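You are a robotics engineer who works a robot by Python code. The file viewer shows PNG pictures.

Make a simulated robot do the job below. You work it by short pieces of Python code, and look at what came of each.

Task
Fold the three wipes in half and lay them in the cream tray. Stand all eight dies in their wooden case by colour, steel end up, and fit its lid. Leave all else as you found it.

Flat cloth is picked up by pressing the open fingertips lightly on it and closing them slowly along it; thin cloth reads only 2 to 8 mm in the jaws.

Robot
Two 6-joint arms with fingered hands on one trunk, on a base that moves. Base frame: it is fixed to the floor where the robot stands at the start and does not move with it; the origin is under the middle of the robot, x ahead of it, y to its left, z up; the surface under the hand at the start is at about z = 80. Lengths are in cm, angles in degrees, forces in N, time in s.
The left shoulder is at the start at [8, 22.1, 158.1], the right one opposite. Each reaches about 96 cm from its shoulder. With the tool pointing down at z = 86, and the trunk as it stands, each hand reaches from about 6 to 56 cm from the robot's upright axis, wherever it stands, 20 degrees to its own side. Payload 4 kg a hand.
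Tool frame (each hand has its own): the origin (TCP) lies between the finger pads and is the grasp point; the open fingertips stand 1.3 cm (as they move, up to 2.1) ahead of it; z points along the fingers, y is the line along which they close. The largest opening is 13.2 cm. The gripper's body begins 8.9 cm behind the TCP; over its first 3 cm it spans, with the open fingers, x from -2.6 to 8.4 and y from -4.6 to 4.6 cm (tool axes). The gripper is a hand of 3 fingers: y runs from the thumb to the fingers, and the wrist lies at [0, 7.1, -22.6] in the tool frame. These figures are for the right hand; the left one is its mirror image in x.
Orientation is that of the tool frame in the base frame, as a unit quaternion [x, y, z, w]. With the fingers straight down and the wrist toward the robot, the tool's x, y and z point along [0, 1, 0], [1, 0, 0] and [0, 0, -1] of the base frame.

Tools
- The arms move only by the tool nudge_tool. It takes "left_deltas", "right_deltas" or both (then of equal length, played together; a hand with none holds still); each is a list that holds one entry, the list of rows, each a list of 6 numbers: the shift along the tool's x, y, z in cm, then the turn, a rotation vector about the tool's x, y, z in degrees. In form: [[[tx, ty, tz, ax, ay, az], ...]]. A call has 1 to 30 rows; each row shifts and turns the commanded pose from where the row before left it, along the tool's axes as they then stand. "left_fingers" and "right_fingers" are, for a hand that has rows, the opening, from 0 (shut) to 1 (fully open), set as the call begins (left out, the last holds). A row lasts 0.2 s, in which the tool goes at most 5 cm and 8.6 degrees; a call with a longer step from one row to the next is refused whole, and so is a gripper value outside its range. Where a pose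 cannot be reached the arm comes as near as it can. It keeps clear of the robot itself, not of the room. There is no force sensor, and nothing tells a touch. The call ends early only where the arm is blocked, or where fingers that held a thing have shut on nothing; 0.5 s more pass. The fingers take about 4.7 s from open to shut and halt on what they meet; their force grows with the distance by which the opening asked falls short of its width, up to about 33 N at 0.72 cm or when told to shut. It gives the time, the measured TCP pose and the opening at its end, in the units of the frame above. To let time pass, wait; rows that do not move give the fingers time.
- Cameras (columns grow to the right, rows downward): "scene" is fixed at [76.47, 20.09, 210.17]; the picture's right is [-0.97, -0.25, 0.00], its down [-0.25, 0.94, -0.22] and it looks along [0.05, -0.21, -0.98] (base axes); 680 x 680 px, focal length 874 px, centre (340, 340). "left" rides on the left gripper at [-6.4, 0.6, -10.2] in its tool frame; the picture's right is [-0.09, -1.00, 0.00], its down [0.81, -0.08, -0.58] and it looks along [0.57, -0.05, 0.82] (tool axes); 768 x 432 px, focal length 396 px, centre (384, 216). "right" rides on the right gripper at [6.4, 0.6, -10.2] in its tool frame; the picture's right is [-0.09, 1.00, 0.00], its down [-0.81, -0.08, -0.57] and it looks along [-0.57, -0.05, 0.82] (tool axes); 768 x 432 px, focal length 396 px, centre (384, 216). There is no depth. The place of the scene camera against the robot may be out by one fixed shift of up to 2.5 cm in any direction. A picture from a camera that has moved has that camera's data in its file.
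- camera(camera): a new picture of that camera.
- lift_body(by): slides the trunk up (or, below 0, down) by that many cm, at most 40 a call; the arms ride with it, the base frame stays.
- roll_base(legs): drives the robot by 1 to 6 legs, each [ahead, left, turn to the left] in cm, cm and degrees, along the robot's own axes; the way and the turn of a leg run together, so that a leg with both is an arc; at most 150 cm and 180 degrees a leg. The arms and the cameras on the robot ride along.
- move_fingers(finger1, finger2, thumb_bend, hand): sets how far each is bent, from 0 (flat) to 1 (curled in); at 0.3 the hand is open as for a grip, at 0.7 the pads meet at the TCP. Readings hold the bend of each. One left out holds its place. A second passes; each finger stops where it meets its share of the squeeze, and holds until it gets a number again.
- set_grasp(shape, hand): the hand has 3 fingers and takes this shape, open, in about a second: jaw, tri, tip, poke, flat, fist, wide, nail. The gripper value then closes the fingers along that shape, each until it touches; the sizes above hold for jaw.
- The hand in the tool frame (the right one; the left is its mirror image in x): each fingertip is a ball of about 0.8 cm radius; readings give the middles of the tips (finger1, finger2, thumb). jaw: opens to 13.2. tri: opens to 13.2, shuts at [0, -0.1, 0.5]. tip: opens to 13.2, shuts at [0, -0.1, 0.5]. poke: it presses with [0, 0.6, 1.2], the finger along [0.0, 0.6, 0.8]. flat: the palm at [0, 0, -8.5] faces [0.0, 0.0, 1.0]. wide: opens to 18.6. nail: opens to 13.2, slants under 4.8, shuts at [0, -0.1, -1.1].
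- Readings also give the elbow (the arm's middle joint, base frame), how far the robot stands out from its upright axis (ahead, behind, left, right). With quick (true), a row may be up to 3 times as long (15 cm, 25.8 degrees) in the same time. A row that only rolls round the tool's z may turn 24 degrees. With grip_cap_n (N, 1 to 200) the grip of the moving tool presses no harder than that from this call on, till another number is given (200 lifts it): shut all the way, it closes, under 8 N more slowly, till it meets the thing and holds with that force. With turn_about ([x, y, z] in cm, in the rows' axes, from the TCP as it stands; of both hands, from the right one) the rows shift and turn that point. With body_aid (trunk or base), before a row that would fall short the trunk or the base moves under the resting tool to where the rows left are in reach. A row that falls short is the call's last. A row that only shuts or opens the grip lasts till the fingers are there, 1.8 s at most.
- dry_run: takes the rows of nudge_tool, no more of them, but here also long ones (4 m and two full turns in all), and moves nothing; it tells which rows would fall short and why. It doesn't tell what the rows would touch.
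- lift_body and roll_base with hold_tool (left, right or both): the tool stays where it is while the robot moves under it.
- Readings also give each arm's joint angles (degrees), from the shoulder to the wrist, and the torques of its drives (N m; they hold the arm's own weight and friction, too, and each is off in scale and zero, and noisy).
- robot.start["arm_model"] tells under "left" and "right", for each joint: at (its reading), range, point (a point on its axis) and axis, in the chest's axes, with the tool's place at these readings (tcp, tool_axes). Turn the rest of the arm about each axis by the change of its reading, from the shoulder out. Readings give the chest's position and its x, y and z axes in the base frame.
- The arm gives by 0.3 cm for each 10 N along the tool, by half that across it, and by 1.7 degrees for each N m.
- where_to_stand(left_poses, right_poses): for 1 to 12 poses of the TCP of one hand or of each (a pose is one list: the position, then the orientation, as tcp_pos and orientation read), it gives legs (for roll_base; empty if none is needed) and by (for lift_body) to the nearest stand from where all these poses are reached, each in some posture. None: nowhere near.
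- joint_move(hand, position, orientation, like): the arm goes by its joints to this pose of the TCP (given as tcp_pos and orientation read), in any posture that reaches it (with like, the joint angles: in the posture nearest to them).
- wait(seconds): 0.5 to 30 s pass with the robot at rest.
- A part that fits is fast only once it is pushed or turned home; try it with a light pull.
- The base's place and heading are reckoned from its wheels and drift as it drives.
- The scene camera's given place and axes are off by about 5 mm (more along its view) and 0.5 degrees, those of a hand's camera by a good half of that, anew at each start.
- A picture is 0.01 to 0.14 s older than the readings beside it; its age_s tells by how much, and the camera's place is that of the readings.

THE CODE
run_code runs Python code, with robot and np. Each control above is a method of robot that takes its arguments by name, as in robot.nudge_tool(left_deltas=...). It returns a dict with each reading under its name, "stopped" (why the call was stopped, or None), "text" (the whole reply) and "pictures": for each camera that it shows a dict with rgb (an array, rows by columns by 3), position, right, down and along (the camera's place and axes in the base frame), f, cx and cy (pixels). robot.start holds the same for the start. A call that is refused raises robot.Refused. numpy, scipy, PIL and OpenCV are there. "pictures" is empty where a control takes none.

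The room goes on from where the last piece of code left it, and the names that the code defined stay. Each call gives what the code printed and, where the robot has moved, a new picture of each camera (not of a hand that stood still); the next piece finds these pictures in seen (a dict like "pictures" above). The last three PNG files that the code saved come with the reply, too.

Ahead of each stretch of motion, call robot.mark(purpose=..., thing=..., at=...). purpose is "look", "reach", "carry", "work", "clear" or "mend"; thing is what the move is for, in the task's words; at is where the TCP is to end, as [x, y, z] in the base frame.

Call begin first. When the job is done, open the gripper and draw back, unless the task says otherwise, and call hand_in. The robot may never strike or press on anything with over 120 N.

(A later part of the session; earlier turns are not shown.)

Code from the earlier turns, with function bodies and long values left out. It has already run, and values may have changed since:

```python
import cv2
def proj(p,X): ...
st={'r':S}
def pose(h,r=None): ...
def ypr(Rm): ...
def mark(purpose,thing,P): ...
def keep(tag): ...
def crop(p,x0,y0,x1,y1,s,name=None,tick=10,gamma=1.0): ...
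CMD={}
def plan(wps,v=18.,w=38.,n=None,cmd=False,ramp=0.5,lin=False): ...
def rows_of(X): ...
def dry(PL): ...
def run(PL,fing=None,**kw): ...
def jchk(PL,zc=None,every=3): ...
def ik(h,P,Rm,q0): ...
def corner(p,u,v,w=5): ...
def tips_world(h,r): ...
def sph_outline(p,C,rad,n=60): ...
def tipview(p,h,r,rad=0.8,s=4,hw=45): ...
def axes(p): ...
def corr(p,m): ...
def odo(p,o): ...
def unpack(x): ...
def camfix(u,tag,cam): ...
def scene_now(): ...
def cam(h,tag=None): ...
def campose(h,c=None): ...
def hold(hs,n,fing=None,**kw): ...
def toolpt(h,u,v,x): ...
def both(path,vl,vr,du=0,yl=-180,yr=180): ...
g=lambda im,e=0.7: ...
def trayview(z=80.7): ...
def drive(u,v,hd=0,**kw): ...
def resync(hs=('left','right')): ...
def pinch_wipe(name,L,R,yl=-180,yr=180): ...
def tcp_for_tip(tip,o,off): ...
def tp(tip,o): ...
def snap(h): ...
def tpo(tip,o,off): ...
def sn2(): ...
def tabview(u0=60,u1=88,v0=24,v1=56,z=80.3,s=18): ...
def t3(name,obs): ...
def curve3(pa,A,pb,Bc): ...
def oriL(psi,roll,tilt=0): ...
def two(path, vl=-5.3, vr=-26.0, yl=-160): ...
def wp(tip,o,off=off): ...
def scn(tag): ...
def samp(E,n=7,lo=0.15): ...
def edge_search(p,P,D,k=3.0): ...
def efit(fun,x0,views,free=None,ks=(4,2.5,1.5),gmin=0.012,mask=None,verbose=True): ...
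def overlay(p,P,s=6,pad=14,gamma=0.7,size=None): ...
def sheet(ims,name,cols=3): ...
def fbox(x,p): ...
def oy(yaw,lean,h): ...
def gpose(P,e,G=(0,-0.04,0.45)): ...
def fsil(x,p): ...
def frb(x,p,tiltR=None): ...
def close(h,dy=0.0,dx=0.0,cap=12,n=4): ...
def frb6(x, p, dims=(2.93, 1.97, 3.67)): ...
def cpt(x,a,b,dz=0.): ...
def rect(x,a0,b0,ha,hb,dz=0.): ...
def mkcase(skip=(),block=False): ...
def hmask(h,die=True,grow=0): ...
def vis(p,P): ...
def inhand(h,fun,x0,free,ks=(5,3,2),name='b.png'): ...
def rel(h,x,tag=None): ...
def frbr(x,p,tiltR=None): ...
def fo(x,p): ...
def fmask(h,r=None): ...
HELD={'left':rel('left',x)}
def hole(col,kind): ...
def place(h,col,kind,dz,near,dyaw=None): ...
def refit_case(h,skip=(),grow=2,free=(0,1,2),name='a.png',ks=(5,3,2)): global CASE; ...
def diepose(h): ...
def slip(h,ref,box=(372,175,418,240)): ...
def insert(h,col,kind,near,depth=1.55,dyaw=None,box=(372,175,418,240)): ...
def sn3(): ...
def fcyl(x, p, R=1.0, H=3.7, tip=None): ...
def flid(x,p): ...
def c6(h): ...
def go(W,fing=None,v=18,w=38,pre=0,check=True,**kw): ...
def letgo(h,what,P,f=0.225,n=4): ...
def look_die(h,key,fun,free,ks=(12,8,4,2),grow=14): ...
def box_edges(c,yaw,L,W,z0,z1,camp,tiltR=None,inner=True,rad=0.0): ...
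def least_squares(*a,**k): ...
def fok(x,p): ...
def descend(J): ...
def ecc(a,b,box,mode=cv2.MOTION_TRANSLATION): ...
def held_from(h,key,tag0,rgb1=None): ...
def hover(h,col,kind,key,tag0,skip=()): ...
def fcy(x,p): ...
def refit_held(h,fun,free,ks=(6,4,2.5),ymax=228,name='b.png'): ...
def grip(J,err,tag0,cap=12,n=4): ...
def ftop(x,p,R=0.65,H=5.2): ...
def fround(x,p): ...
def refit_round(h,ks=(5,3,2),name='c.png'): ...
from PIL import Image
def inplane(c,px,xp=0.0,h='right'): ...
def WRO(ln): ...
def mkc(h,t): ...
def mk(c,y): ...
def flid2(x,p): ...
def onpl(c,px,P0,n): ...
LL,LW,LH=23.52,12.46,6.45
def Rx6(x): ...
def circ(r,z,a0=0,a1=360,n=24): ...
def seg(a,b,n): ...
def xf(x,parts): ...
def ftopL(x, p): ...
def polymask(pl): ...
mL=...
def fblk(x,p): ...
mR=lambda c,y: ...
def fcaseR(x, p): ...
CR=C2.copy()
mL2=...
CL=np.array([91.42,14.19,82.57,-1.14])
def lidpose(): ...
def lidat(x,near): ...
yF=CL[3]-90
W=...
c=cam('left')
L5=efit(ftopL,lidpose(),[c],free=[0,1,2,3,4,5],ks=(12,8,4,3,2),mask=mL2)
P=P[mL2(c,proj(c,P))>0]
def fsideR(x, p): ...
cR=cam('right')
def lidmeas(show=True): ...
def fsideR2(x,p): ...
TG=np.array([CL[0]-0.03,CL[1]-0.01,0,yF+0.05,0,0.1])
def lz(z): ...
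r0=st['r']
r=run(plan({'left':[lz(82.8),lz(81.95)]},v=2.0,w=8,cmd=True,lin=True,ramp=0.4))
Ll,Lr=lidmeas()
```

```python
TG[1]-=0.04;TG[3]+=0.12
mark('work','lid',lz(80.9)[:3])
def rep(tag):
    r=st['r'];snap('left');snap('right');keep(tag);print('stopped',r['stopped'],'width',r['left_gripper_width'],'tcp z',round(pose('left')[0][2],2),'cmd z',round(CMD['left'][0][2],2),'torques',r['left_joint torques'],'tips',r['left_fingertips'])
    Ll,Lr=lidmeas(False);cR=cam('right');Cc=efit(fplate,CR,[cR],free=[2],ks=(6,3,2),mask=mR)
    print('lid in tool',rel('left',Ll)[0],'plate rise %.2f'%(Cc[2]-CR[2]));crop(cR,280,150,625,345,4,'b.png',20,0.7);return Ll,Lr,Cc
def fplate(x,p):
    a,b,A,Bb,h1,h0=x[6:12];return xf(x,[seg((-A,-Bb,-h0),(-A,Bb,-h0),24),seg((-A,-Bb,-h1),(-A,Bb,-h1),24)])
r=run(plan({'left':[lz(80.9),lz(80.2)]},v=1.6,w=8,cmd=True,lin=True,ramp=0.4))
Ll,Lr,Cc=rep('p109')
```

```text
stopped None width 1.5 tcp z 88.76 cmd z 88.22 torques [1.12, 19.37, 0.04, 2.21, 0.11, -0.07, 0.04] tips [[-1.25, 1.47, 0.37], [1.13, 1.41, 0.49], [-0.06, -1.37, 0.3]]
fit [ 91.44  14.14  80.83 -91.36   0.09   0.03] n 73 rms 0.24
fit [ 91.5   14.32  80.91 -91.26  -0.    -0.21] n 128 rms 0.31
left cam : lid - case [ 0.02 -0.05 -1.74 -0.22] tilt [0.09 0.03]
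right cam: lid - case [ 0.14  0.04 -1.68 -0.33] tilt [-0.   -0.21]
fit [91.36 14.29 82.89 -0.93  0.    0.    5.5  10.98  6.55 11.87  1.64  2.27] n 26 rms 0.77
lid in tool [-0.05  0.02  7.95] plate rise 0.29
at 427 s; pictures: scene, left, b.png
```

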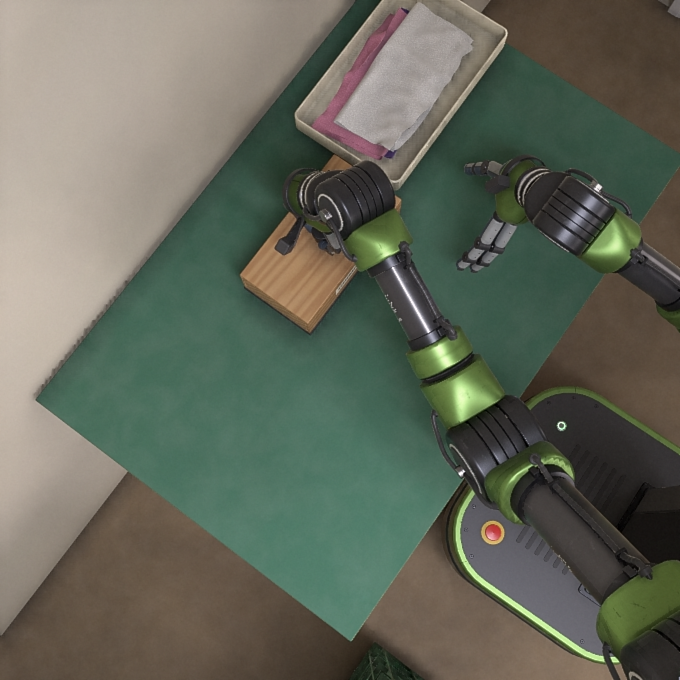

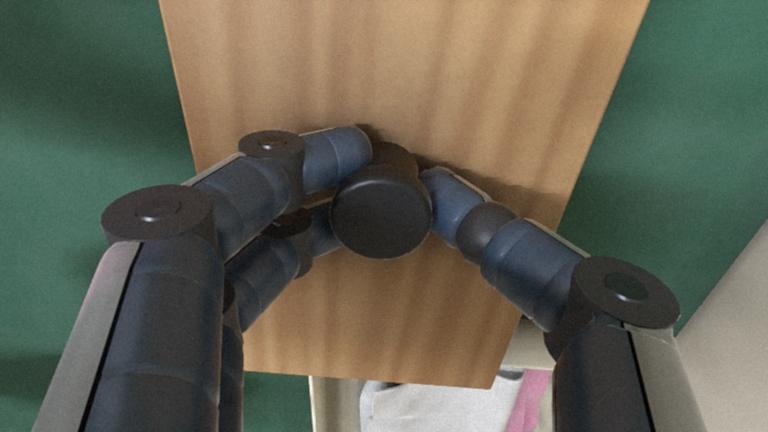

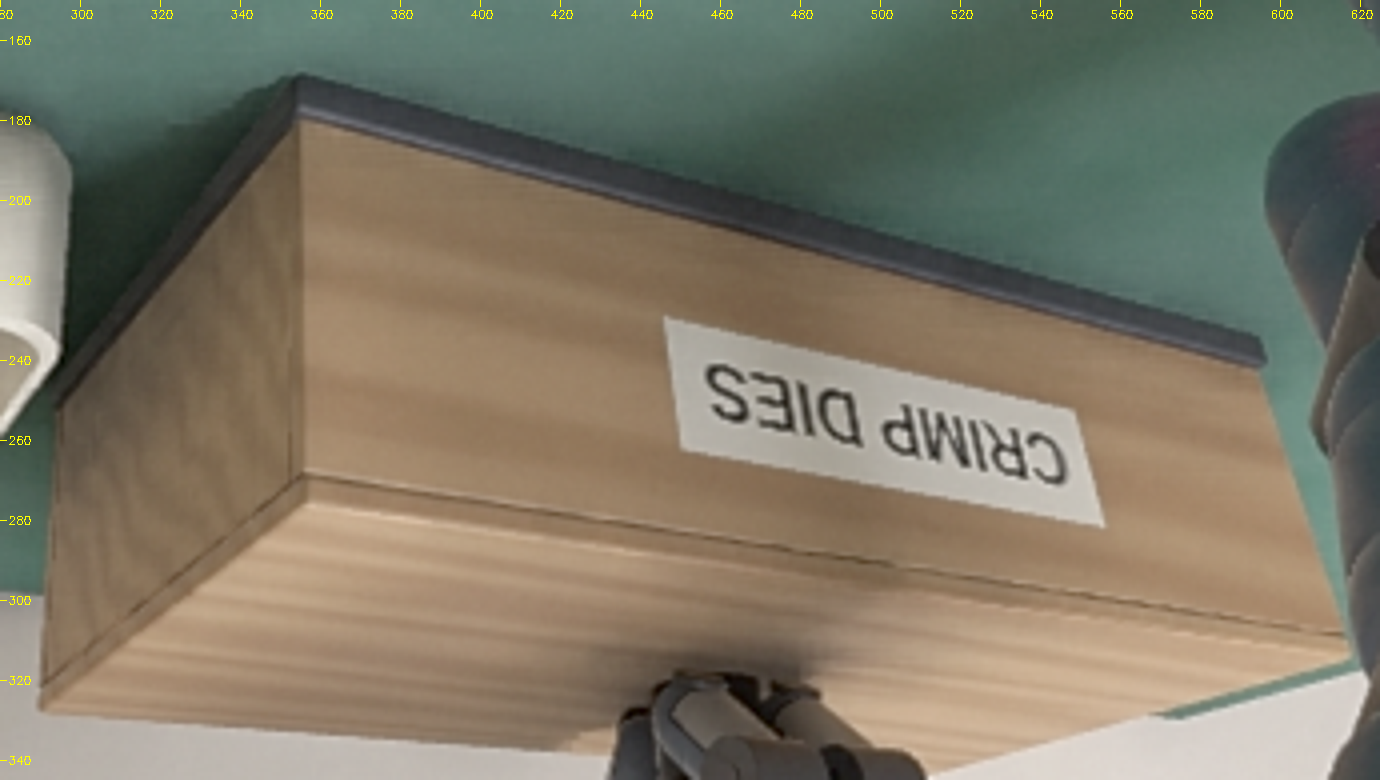

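```python
def fplate(x,p):
    a,b,A,Bb,h1,h0=x[6:12];return xf(x,[seg((-A,-Bb,-h0),(-A,Bb,-h0),30)])
r=run(plan({'left':[lz(79.1)]},v=1.6,w=8,cmd=True,lin=True,ramp=0.4))
Ll,Lr,Cc=rep('p110')
```

```text
stopped None width 1.66 tcp z 88.65 cmd z 87.12 torques [1.8, 5.12, -0.13, -2.43, 0.79, -0.74, 0.02] tips [[-1.21, 1.68, 0.38], [1.2, 1.36, 0.36], [0.0, -1.3, 0.17]]
fit [ 91.56  14.05  80.83 -91.29   0.05   0.01] n 71 rms 0.30
fit [ 91.61  14.26  80.91 -91.17   0.01  -0.24] n 126 rms 0.27
left cam : lid - case [ 0.14 -0.14 -1.74 -0.15] tilt [0.05 0.01]
right cam: lid - case [ 0.25 -0.03 -1.68 -0.25] tilt [ 0.01 -0.24]
fit [91.36 14.29 82.6  -0.93  0.    0.    5.5  10.98  6.55 11.87  1.64  2.27] n 30 rms 0.12
lid in tool [-0.06  0.17  7.85] plate rise 0.01
at 428 s; pictures: scene, b.png
```

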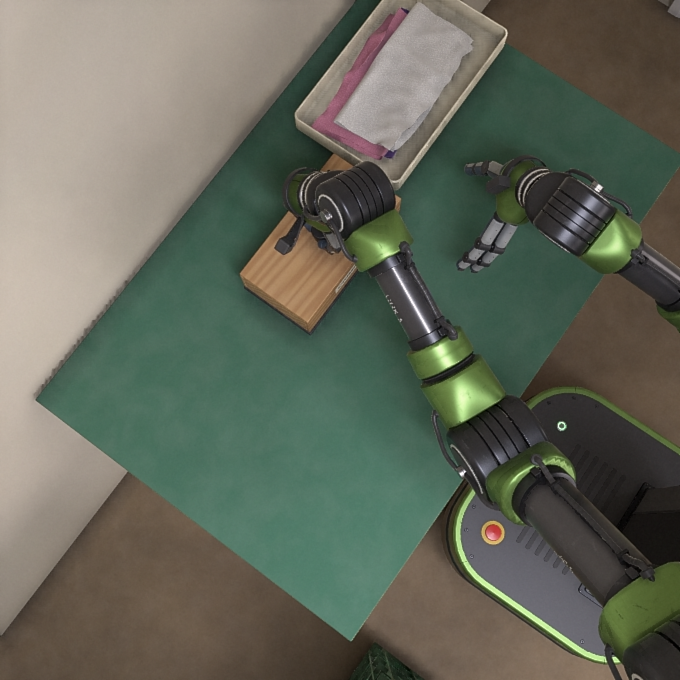

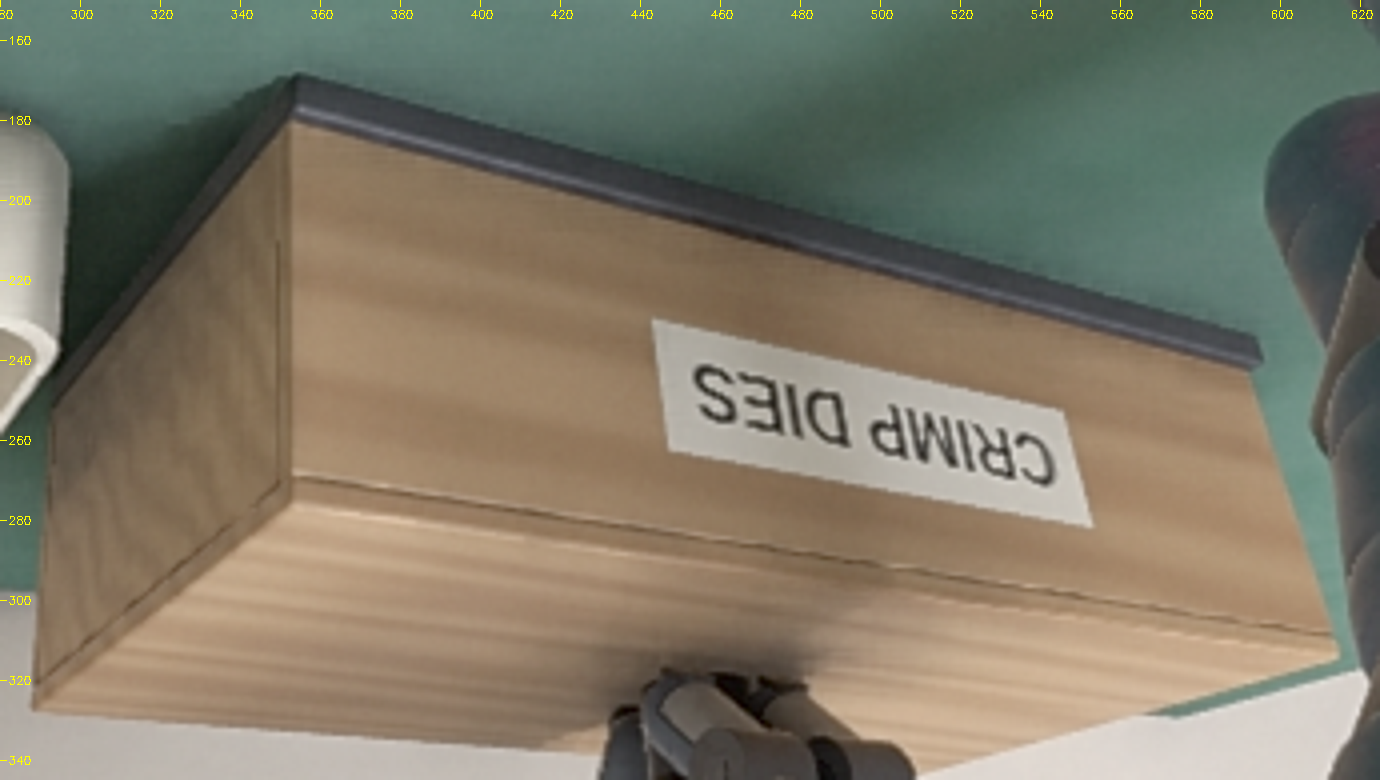

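```python
r=run(plan({'left':[lz(81.15)]},v=2.2,w=8,cmd=True,lin=True,ramp=0.4))
Ll,Lr,Cc=rep('p111')
```

```text
stopped None width 1.49 tcp z 89.12 cmd z 89.17 torques [1.18, 28.33, -0.03, 5.2, -0.17, 0.26, 0.0] tips [[-1.2, 1.64, 0.46], [1.24, 1.44, 0.54], [0.05, -1.32, 0.29]]
fit [ 91.25  14.17  81.16 -90.87  -0.12   0.24] n 72 rms 0.24
fit [ 91.27  14.34  81.24 -90.77  -0.22   0.07] n 123 rms 0.26
left cam : lid - case [-0.17 -0.02 -1.41  0.27] tilt [-0.12  0.24]
right cam: lid - case [-0.09  0.05 -1.35  0.15] tilt [-0.22  0.07]
fit [91.36 14.29 82.61 -0.93  0.    0.    5.5  10.98  6.55 11.87  1.64  2.27] n 30 rms 0.16
lid in tool [-0.01  0.11  8.  ] plate rise 0.02
at 430 s; pictures: scene, left, b.png
```

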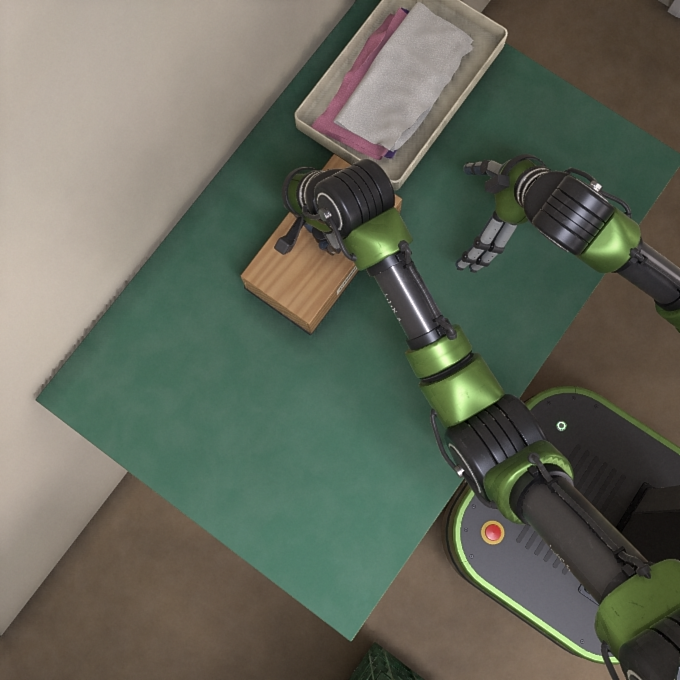

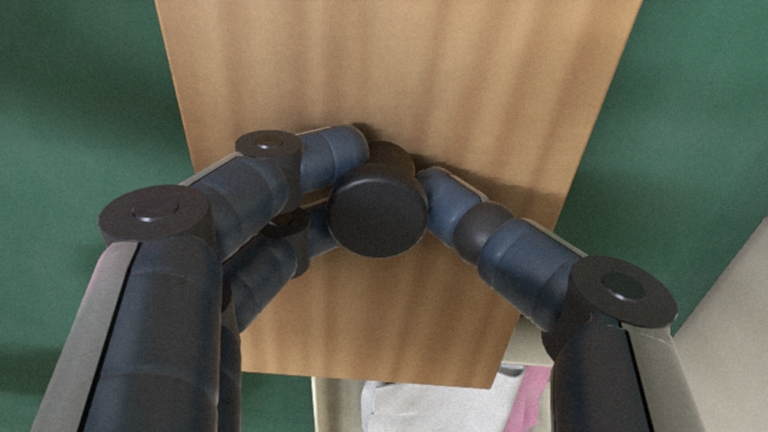

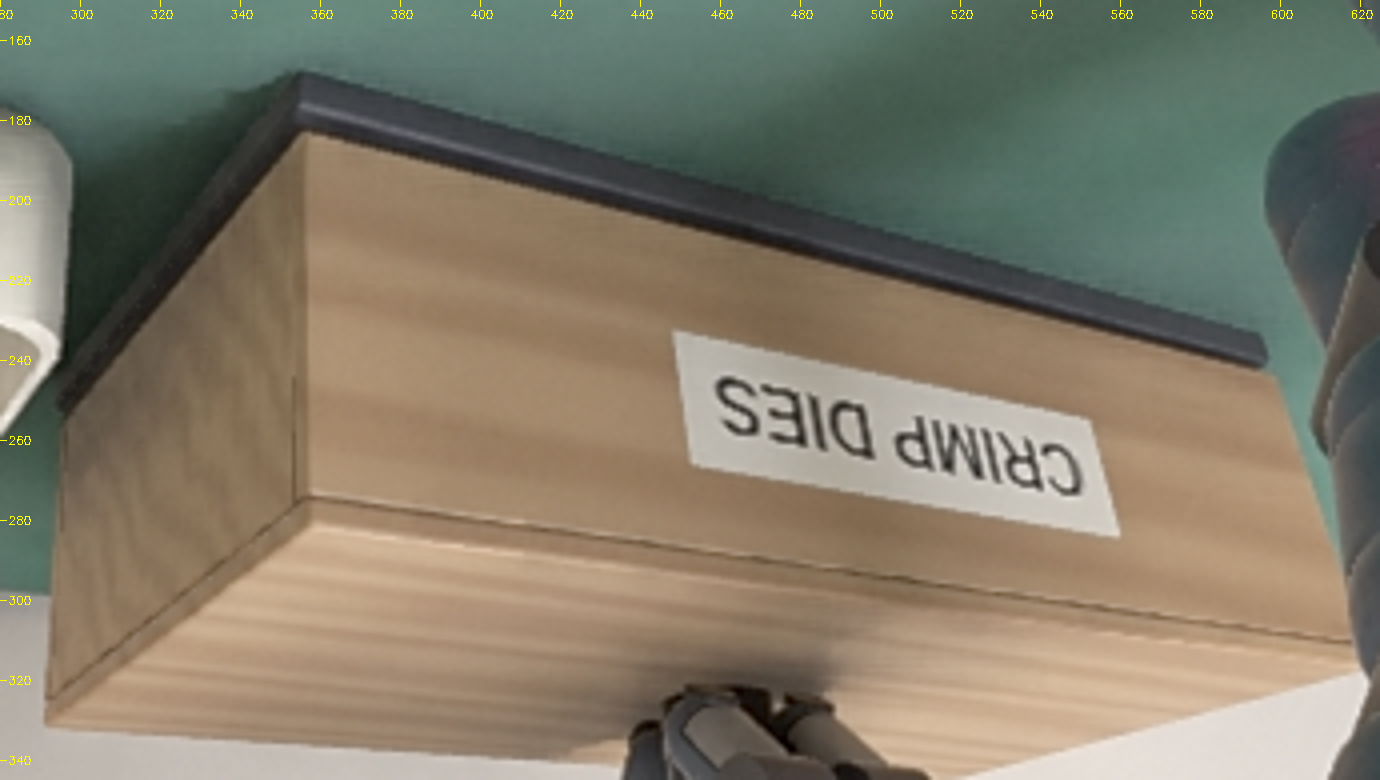

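```python
def fplate2(x,p):
    a,b,A,Bb,h1,h0=x[6:12];return xf(x,[seg((-A,-Bb,-h0),(-A,Bb,-h0),40),seg((-A,Bb,-h0),(-A,Bb,-h1),6)])
ims=[]
for t in ('p103','p107','p108','p109','p110','p111'):
    c=cam('right',t);x=efit(fplate2,CR,[c],free=[0,1,3],ks=(3,2,1.5),mask=lambda c,y:(y[:,0]<599)*1.0,verbose=False);print(t,np.round(x[:4]-CR[:4],3),np.round(c['position'],3))
    ims.append(np.hstack([cv2.resize(c['rgb'][160:200,335:385],None,fx=7,fy=7,interpolation=cv2.INTER_CUBIC),cv2.resize(c['rgb'][220:260,560:610],None,fx=7,fy=7,interpolation=cv2.INTER_CUBIC)]))
im=np.hstack([np.vstack(ims[:3]),np.vstack(ims[3:])]);Image.fromarray((255*(im/255.)**0.7).astype(np.uint8)).save('a.png')
```

```text
p103 [-0.01 -0.38  0.   -0.01] [66.07 -5.76 95.17]
p107 [ 0.02 -0.34  0.   -0.08] [66.12 -5.83 95.19]
p108 [ 0.01 -0.34  0.   -0.08] [66.12 -5.84 95.19]
p109 [ 0.   -0.34  0.   -0.1 ] [66.04 -5.82 95.19]
p110 [ 0.   -0.32  0.   -0.11] [65.96 -5.8  95.22]
p111 [ 0.01 -0.35  0.   -0.1 ] [66.1  -5.83 95.23]
at 430 s; pictures: a.png
```

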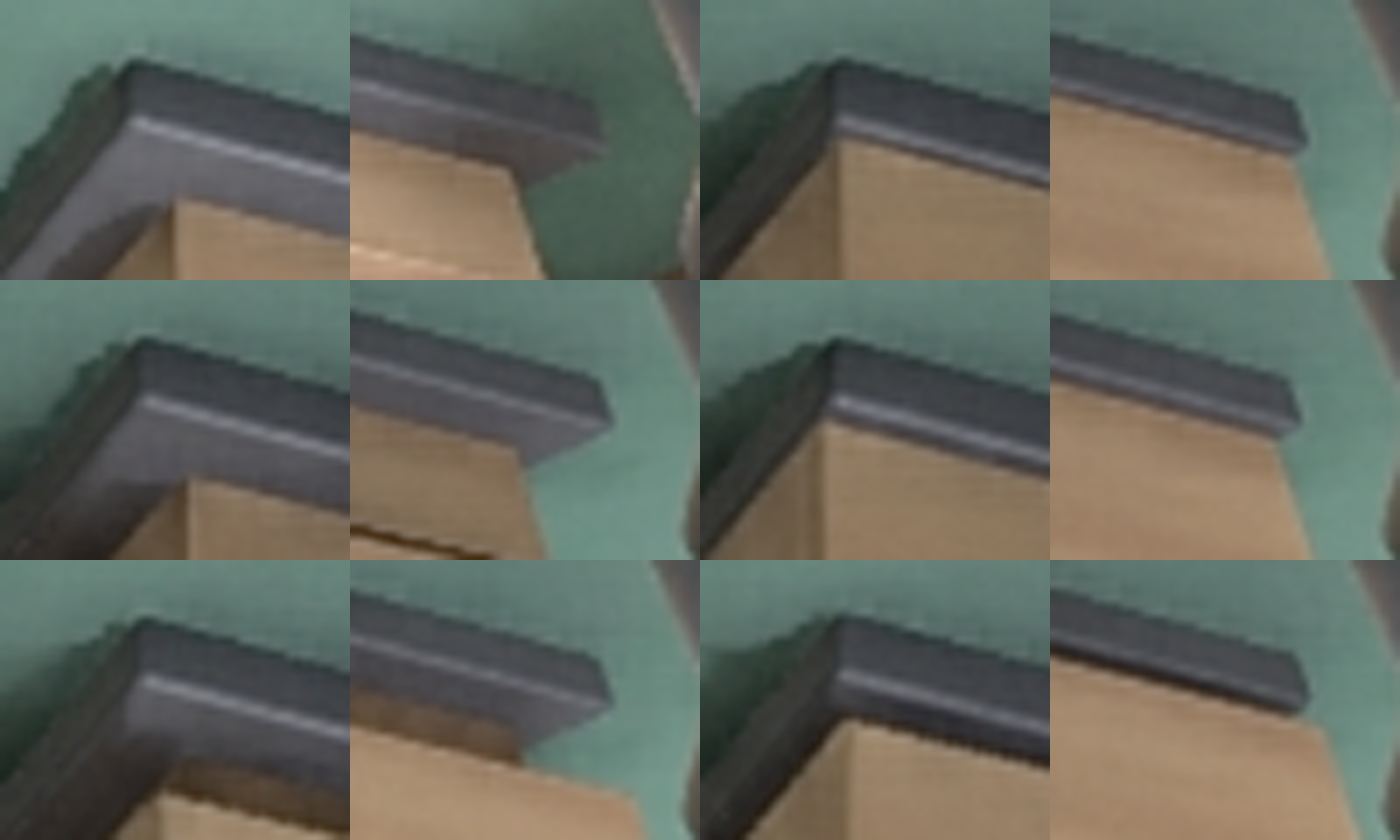

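```python
HELD['left']=rel('left',Ll);TG=np.array([CL[0]-0.03,CL[1]-0.02,0,yF+0.05,0,0.05])
mark('work','lid',lz(82.95)[:3])
r=run(plan({'left':[lz(82.95)]},v=3.5,w=8,cmd=True,lin=True,ramp=0.4))
Ll,Lr,Cc=rep('p112');print(lidpose())
```

```text
stopped None width 1.47 tcp z 90.94 cmd z 90.94 torques [1.51, 27.03, 0.02, 5.33, -0.09, 0.22, -0.02] tips [[-1.2, 1.64, 0.46], [1.24, 1.44, 0.54], [0.05, -1.32, 0.29]]
fit [ 91.3   14.18  82.98 -91.4   -0.07   0.2 ] n 72 rms 0.20
fit [ 91.43  14.37  83.05 -91.31  -0.16  -0.09] n 122 rms 0.29
left cam : lid - case [-0.12 -0.01  0.41 -0.26] tilt [-0.07  0.2 ]
right cam: lid - case [ 0.07  0.09  0.45 -0.38] tilt [-0.16 -0.09]
fit [91.36 14.29 82.61 -0.93  0.    0.    5.5  10.98  6.55 11.87  1.64  2.27] n 30 rms 0.15
lid in tool [-0.02  0.11  8.  ] plate rise 0.02
[ 91.3   14.18  82.98 -91.39  -0.14   0.22]
at 431 s; pictures: scene, left, b.png
```

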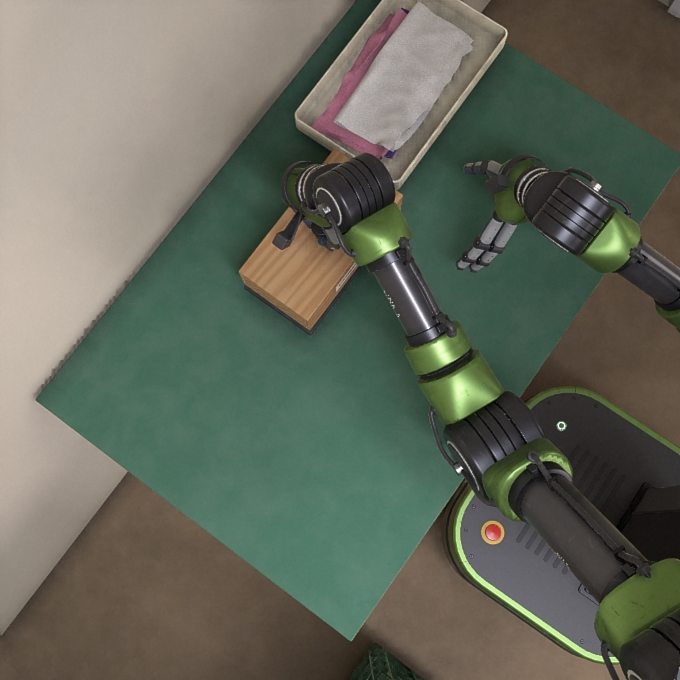

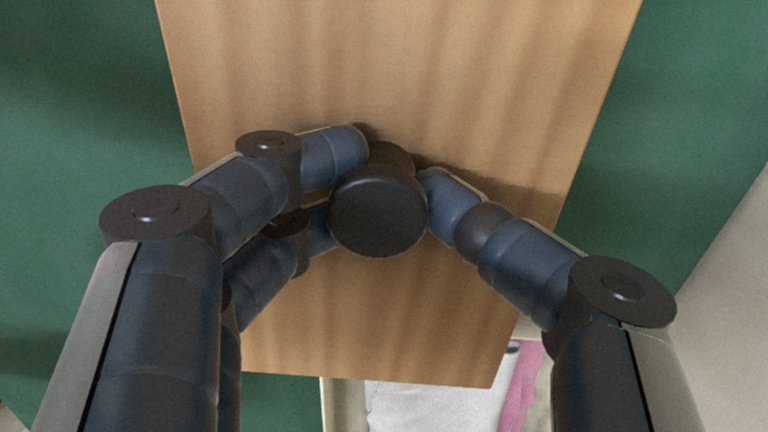

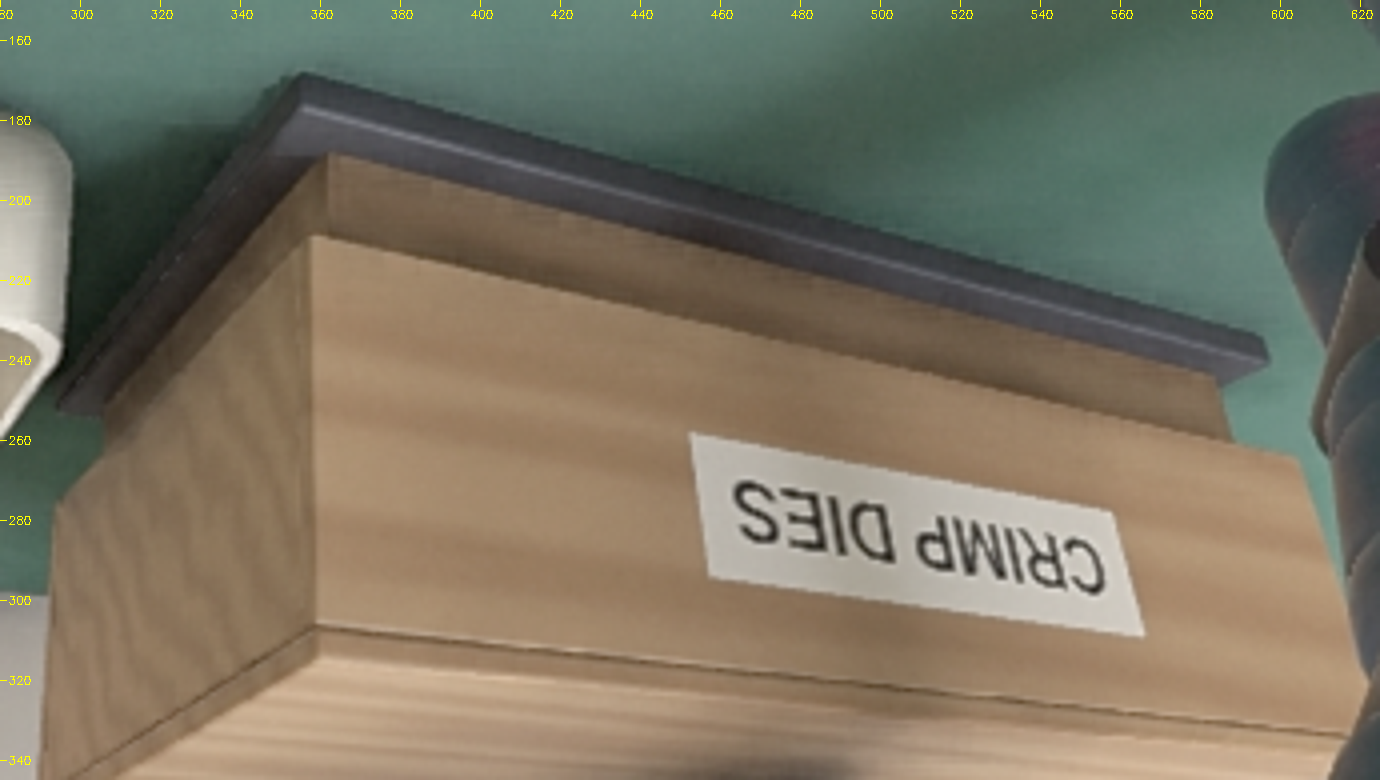

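```python
HELD['left']=rel('left',Ll);TG=np.array([CL[0]-0.02,CL[1]-0.02,0,yF+0.2,0,0.05])
mark('work','lid',lz(80.83)[:3])
r=run(plan({'left':[lz(80.97)]},v=2.5,w=8,cmd=True,lin=True,ramp=0.4))
Ll,Lr,Cc=rep('p113');print(lidpose())
```

```text
stopped None width 1.5 tcp z 88.95 cmd z 88.96 torques [1.54, 28.32, 0.03, 5.07, -0.07, 0.35, -0.02] tips [[-1.2, 1.64, 0.46], [1.24, 1.44, 0.54], [0.05, -1.32, 0.29]]
fit [ 91.38  14.26  80.99 -91.36  -0.1    0.1 ] n 71 rms 0.23
fit [ 91.41  14.42  81.06 -91.27  -0.19  -0.12] n 124 rms 0.24
left cam : lid - case [-0.05  0.07 -1.58 -0.22] tilt [-0.1  0.1]
right cam: lid - case [ 0.05  0.13 -1.53 -0.34] tilt [-0.19 -0.12]
fit [91.36 14.29 82.61 -0.93  0.    0.    5.5  10.98  6.55 11.87  1.64  2.27] n 30 rms 0.12
lid in tool [-0.02  0.1   7.99] plate rise 0.02
[ 91.36  14.26  80.98 -91.38  -0.06   0.2 ]
at 433 s; pictures: scene, left, b.png
```

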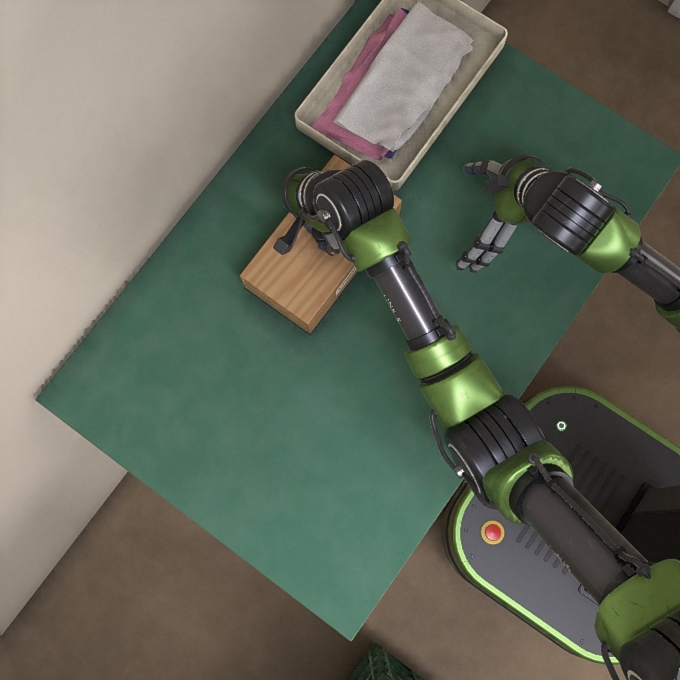

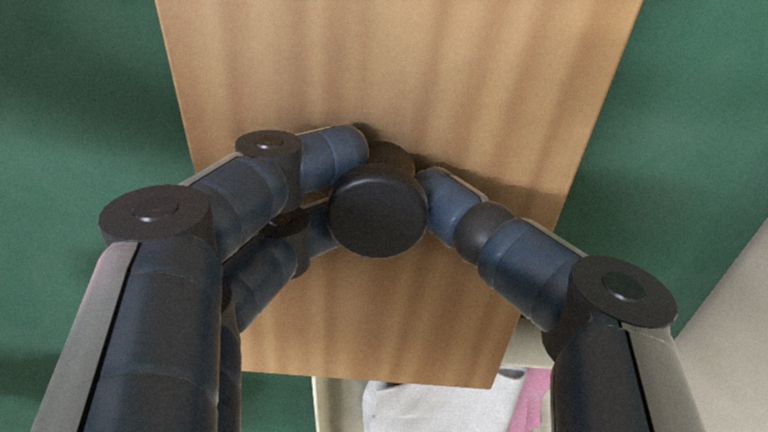

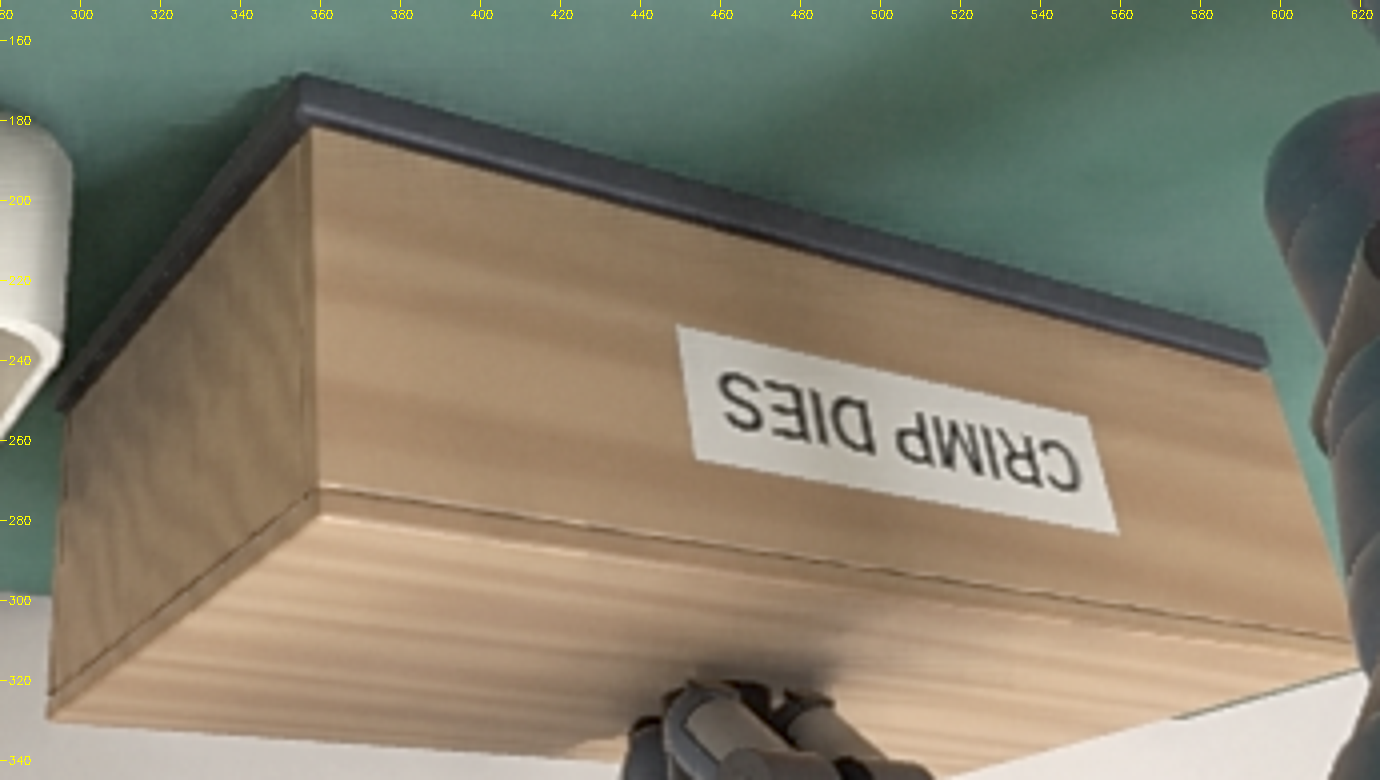

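```python
def lzo(z,du,dv):
    x=TG.copy();x[2]=z;x[0]+=du;x[1]+=dv;return lidat(x,-181)
r=run(plan({'left':[lzo(80.7,0,0),lzo(78.95,-0.14,0.08)]},v=1.8,w=8,cmd=True,lin=True,ramp=0.4))
Ll,Lr,Cc=rep('p114')
r=run(plan({'left':[lzo(80.93,0.05,0)]},v=2.2,w=8,cmd=True,lin=True,ramp=0.4))
Ll,Lr,Cc=rep('p115')
```

```text
stopped None width 1.78 tcp z 88.62 cmd z 86.94 torques [1.47, 2.49, 0.04, -2.59, 0.49, -0.97, 0.0] tips [[-1.24, 1.61, 0.37], [1.28, 1.42, 0.38], [-0.04, -1.17, 0.19]]
fit [ 91.44  14.14  80.83 -91.36   0.05   0.01] n 71 rms 0.24
fit [ 91.51  14.31  80.9  -91.24   0.01  -0.22] n 128 rms 0.31
left cam : lid - case [ 0.02 -0.05 -1.74 -0.22] tilt [0.05 0.01]
right cam: lid - case [ 0.15  0.03 -1.69 -0.32] tilt [ 0.01 -0.22]
fit [91.36 14.29 82.6  -0.93  0.    0.    5.5  10.98  6.55 11.87  1.64  2.27] n 30 rms 0.14
lid in tool [-0.07  0.21  7.82] plate rise 0.01
stopped None width 1.73 tcp z 88.97 cmd z 88.92 torques [1.28, 26.84, 0.0, 5.36, -0.22, 0.23, -0.03] tips [[-1.24, 1.61, 0.37], [1.24, 1.52, 0.47], [-0.04, -1.17, 0.19]]
fit [ 91.41  14.33  81.08 -91.24   0.88  -0.39] n 71 rms 0.26
fit [ 91.46  14.51  81.14 -91.1    0.78  -0.63] n 127 rms 0.23
left cam : lid - case [-0.01  0.14 -1.49 -0.1 ] tilt [ 0.88 -0.39]
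right cam: lid - case [ 0.1   0.23 -1.45 -0.17] tilt [ 0.78 -0.63]
fit [91.36 14.29 82.6  -0.93  0.    0.    5.5  10.98  6.55 11.87  1.64  2.27] n 30 rms 0.15
lid in tool [-0.15  0.05  7.93] plate rise 0.00
at 436 s; pictures: scene, b.png
```

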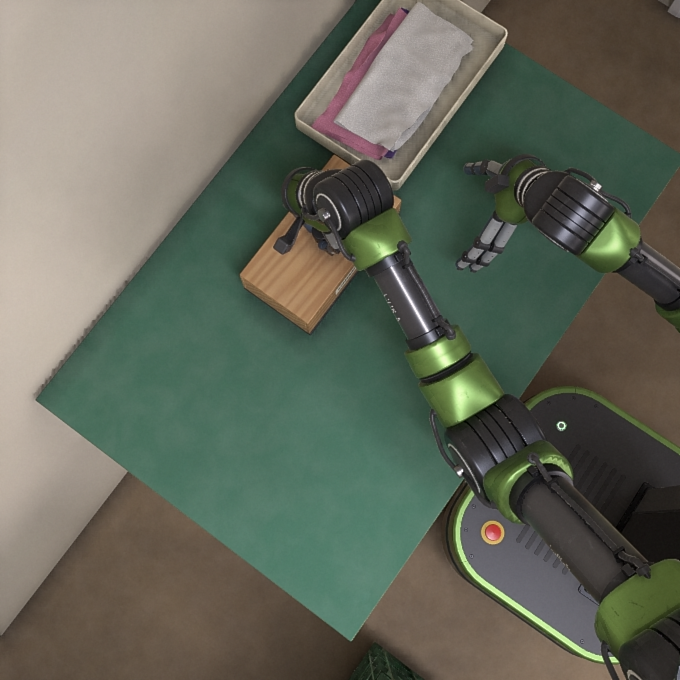

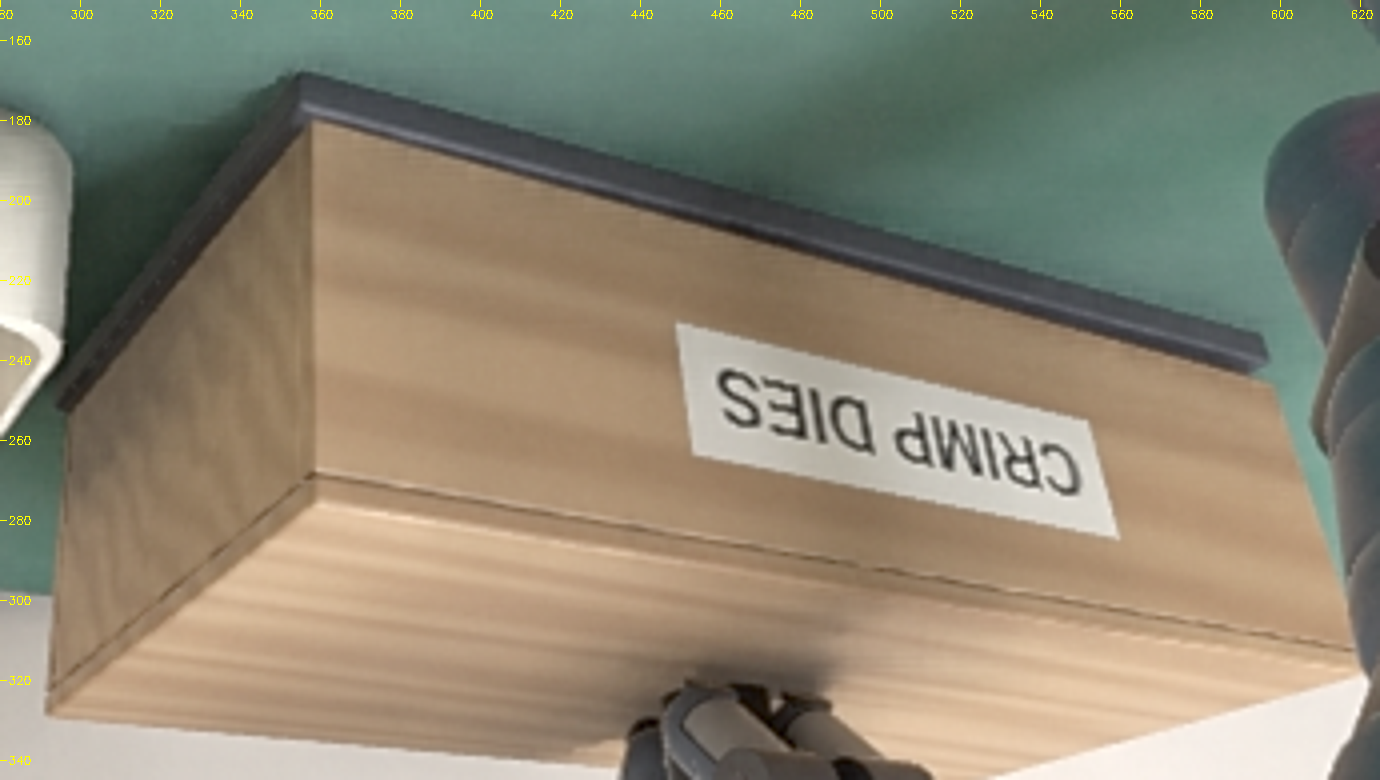

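```python
HELD['left']=rel('left',Ll);TG=np.array([CL[0]-0.02,CL[1]-0.02,0,yF+0.1,0.3,-0.1])
r=run(plan({'left':[lz(80.55)]},v=1.5,w=6,cmd=True,lin=True,ramp=0.4))
Ll,Lr,Cc=rep('p116')
if abs(Ll[2]-80.83)<0.06:
    r=letgo('left','lid',c6('left')[:3],f=0.33,n=5);snap('left');snap('right');keep('p117');print(r['left_gripper_width'],c6('left'))
    c=cam('left');L7=efit(ftopL,Ll,[c],free=[0,1,2,3,4,5],ks=(5,3,2),mask=mL);print(np.round(L7[:4]-CL+[0,0,0,90],2));crop(cam('right'),280,150,625,345,4,'b.png',20,0.7)
```

```text
stopped None width 1.73 tcp z 88.7 cmd z 88.47 torques [1.4, 22.44, -0.05, 3.8, 0.05, -0.05, -0.02] tips [[-1.24, 1.61, 0.37], [1.24, 1.52, 0.47], [-0.04, -1.17, 0.19]]
fit [ 91.35  14.18  80.83 -91.21   0.06  -0.01] n 71 rms 0.24
fit [ 91.41  14.36  80.91 -91.09   0.01  -0.2 ] n 122 rms 0.33
left cam : lid - case [-0.07 -0.01 -1.74 -0.07] tilt [ 0.06 -0.01]
right cam: lid - case [ 0.05  0.07 -1.69 -0.17] tilt [ 0.01 -0.2 ]
fit [91.36 14.29 82.6  -0.93  0.    0.    5.5  10.98  6.55 11.87  1.64  2.27] n 30 rms 0.14
lid in tool [-0.13  0.08  7.9 ] plate rise 0.00
4.59 (np.float64(91.77842572849997), np.float64(14.079807317831595), np.float64(88.46828844056581), np.float64(-182.79038646373334), np.float64(-2.448464909647196), np.float64(-0.41775631076629227))
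fit [ 91.53  14.21  80.83 -91.18   0.07   0.04] n 82 rms 0.24
[ 0.11  0.02 -1.74 -0.04]
at 440 s; pictures: scene, left, b.png
```

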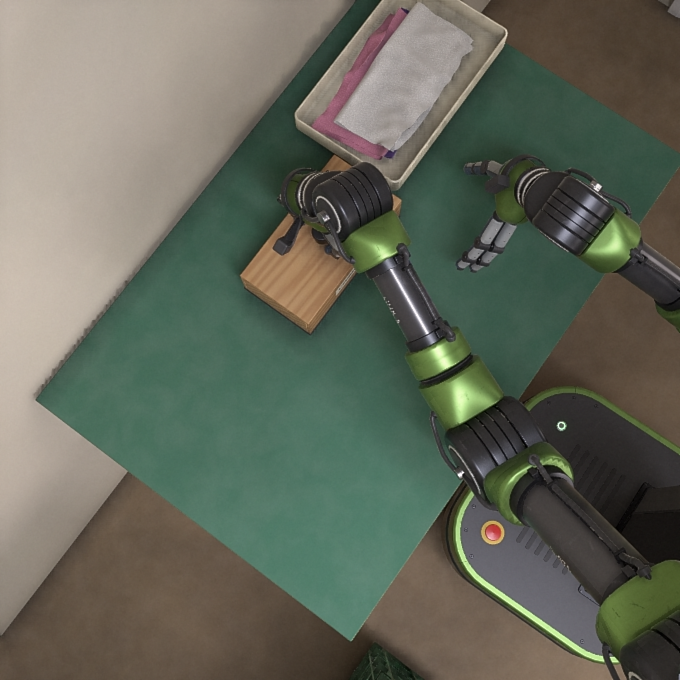

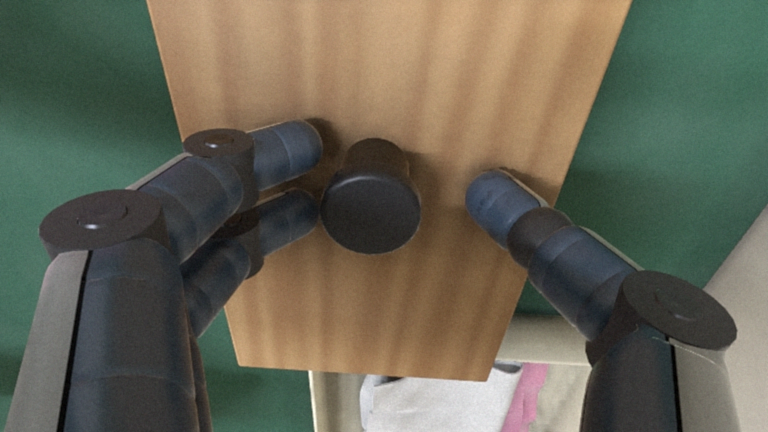

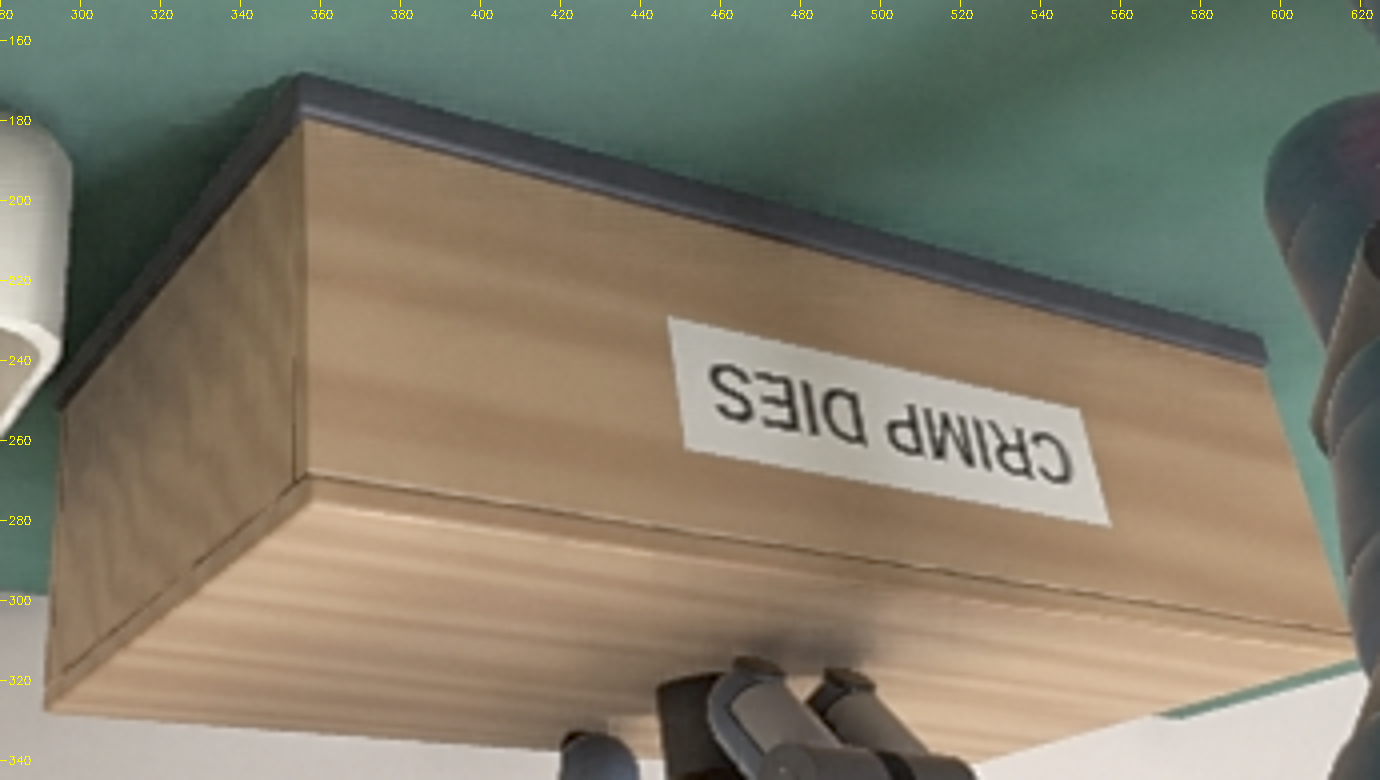

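```python
resync(('left','right'));cl=c6('left');cr=c6('right')
W={'left':[(cl[0],cl[1],91.6)+tuple(cl[3:]),(89,16,95.5,-180,-1,0),(73,28,98,-170,0,0)],
   'right':[cr,(74,-0.9,89.8)+tuple(cr[3:]),(69,-3,96)+tuple(cr[3:])]}
mark('clear','lid',(73,28,98))
r=go(W,fing={'left':1.0,'right':None},v=13,w=30)
if r:
    print(r['stopped'],r['left_gripper_width'],c6('left'),c6('right'));snap('left');snap('right');keep('p118')
    sc=robot.camera(camera='scene')['pictures']['scene']['rgb']
    Image.fromarray(cv2.resize(sc[0:345,225:530],None,fx=3.5,fy=3.5,interpolation=cv2.INTER_CUBIC)).save('a.png')
    Image.fromarray(np.hstack([robot.start['pictures']['scene']['rgb'],sc])).save('b.png')
```

```text
None 13.2 (np.float64(73.0), np.float64(28.0), np.float64(97.99999999999999), np.float64(-169.99999999999997), np.float64(-0.0), np.float64(-0.0)) (np.float64(68.99999999999999), np.float64(-3.0000000000000004), np.float64(96.0), np.float64(125.02067499190231), np.float64(21.659137254851267), np.float64(14.651429360269807))
at 444 s; pictures: scene, right, left, a.png, b.png
```

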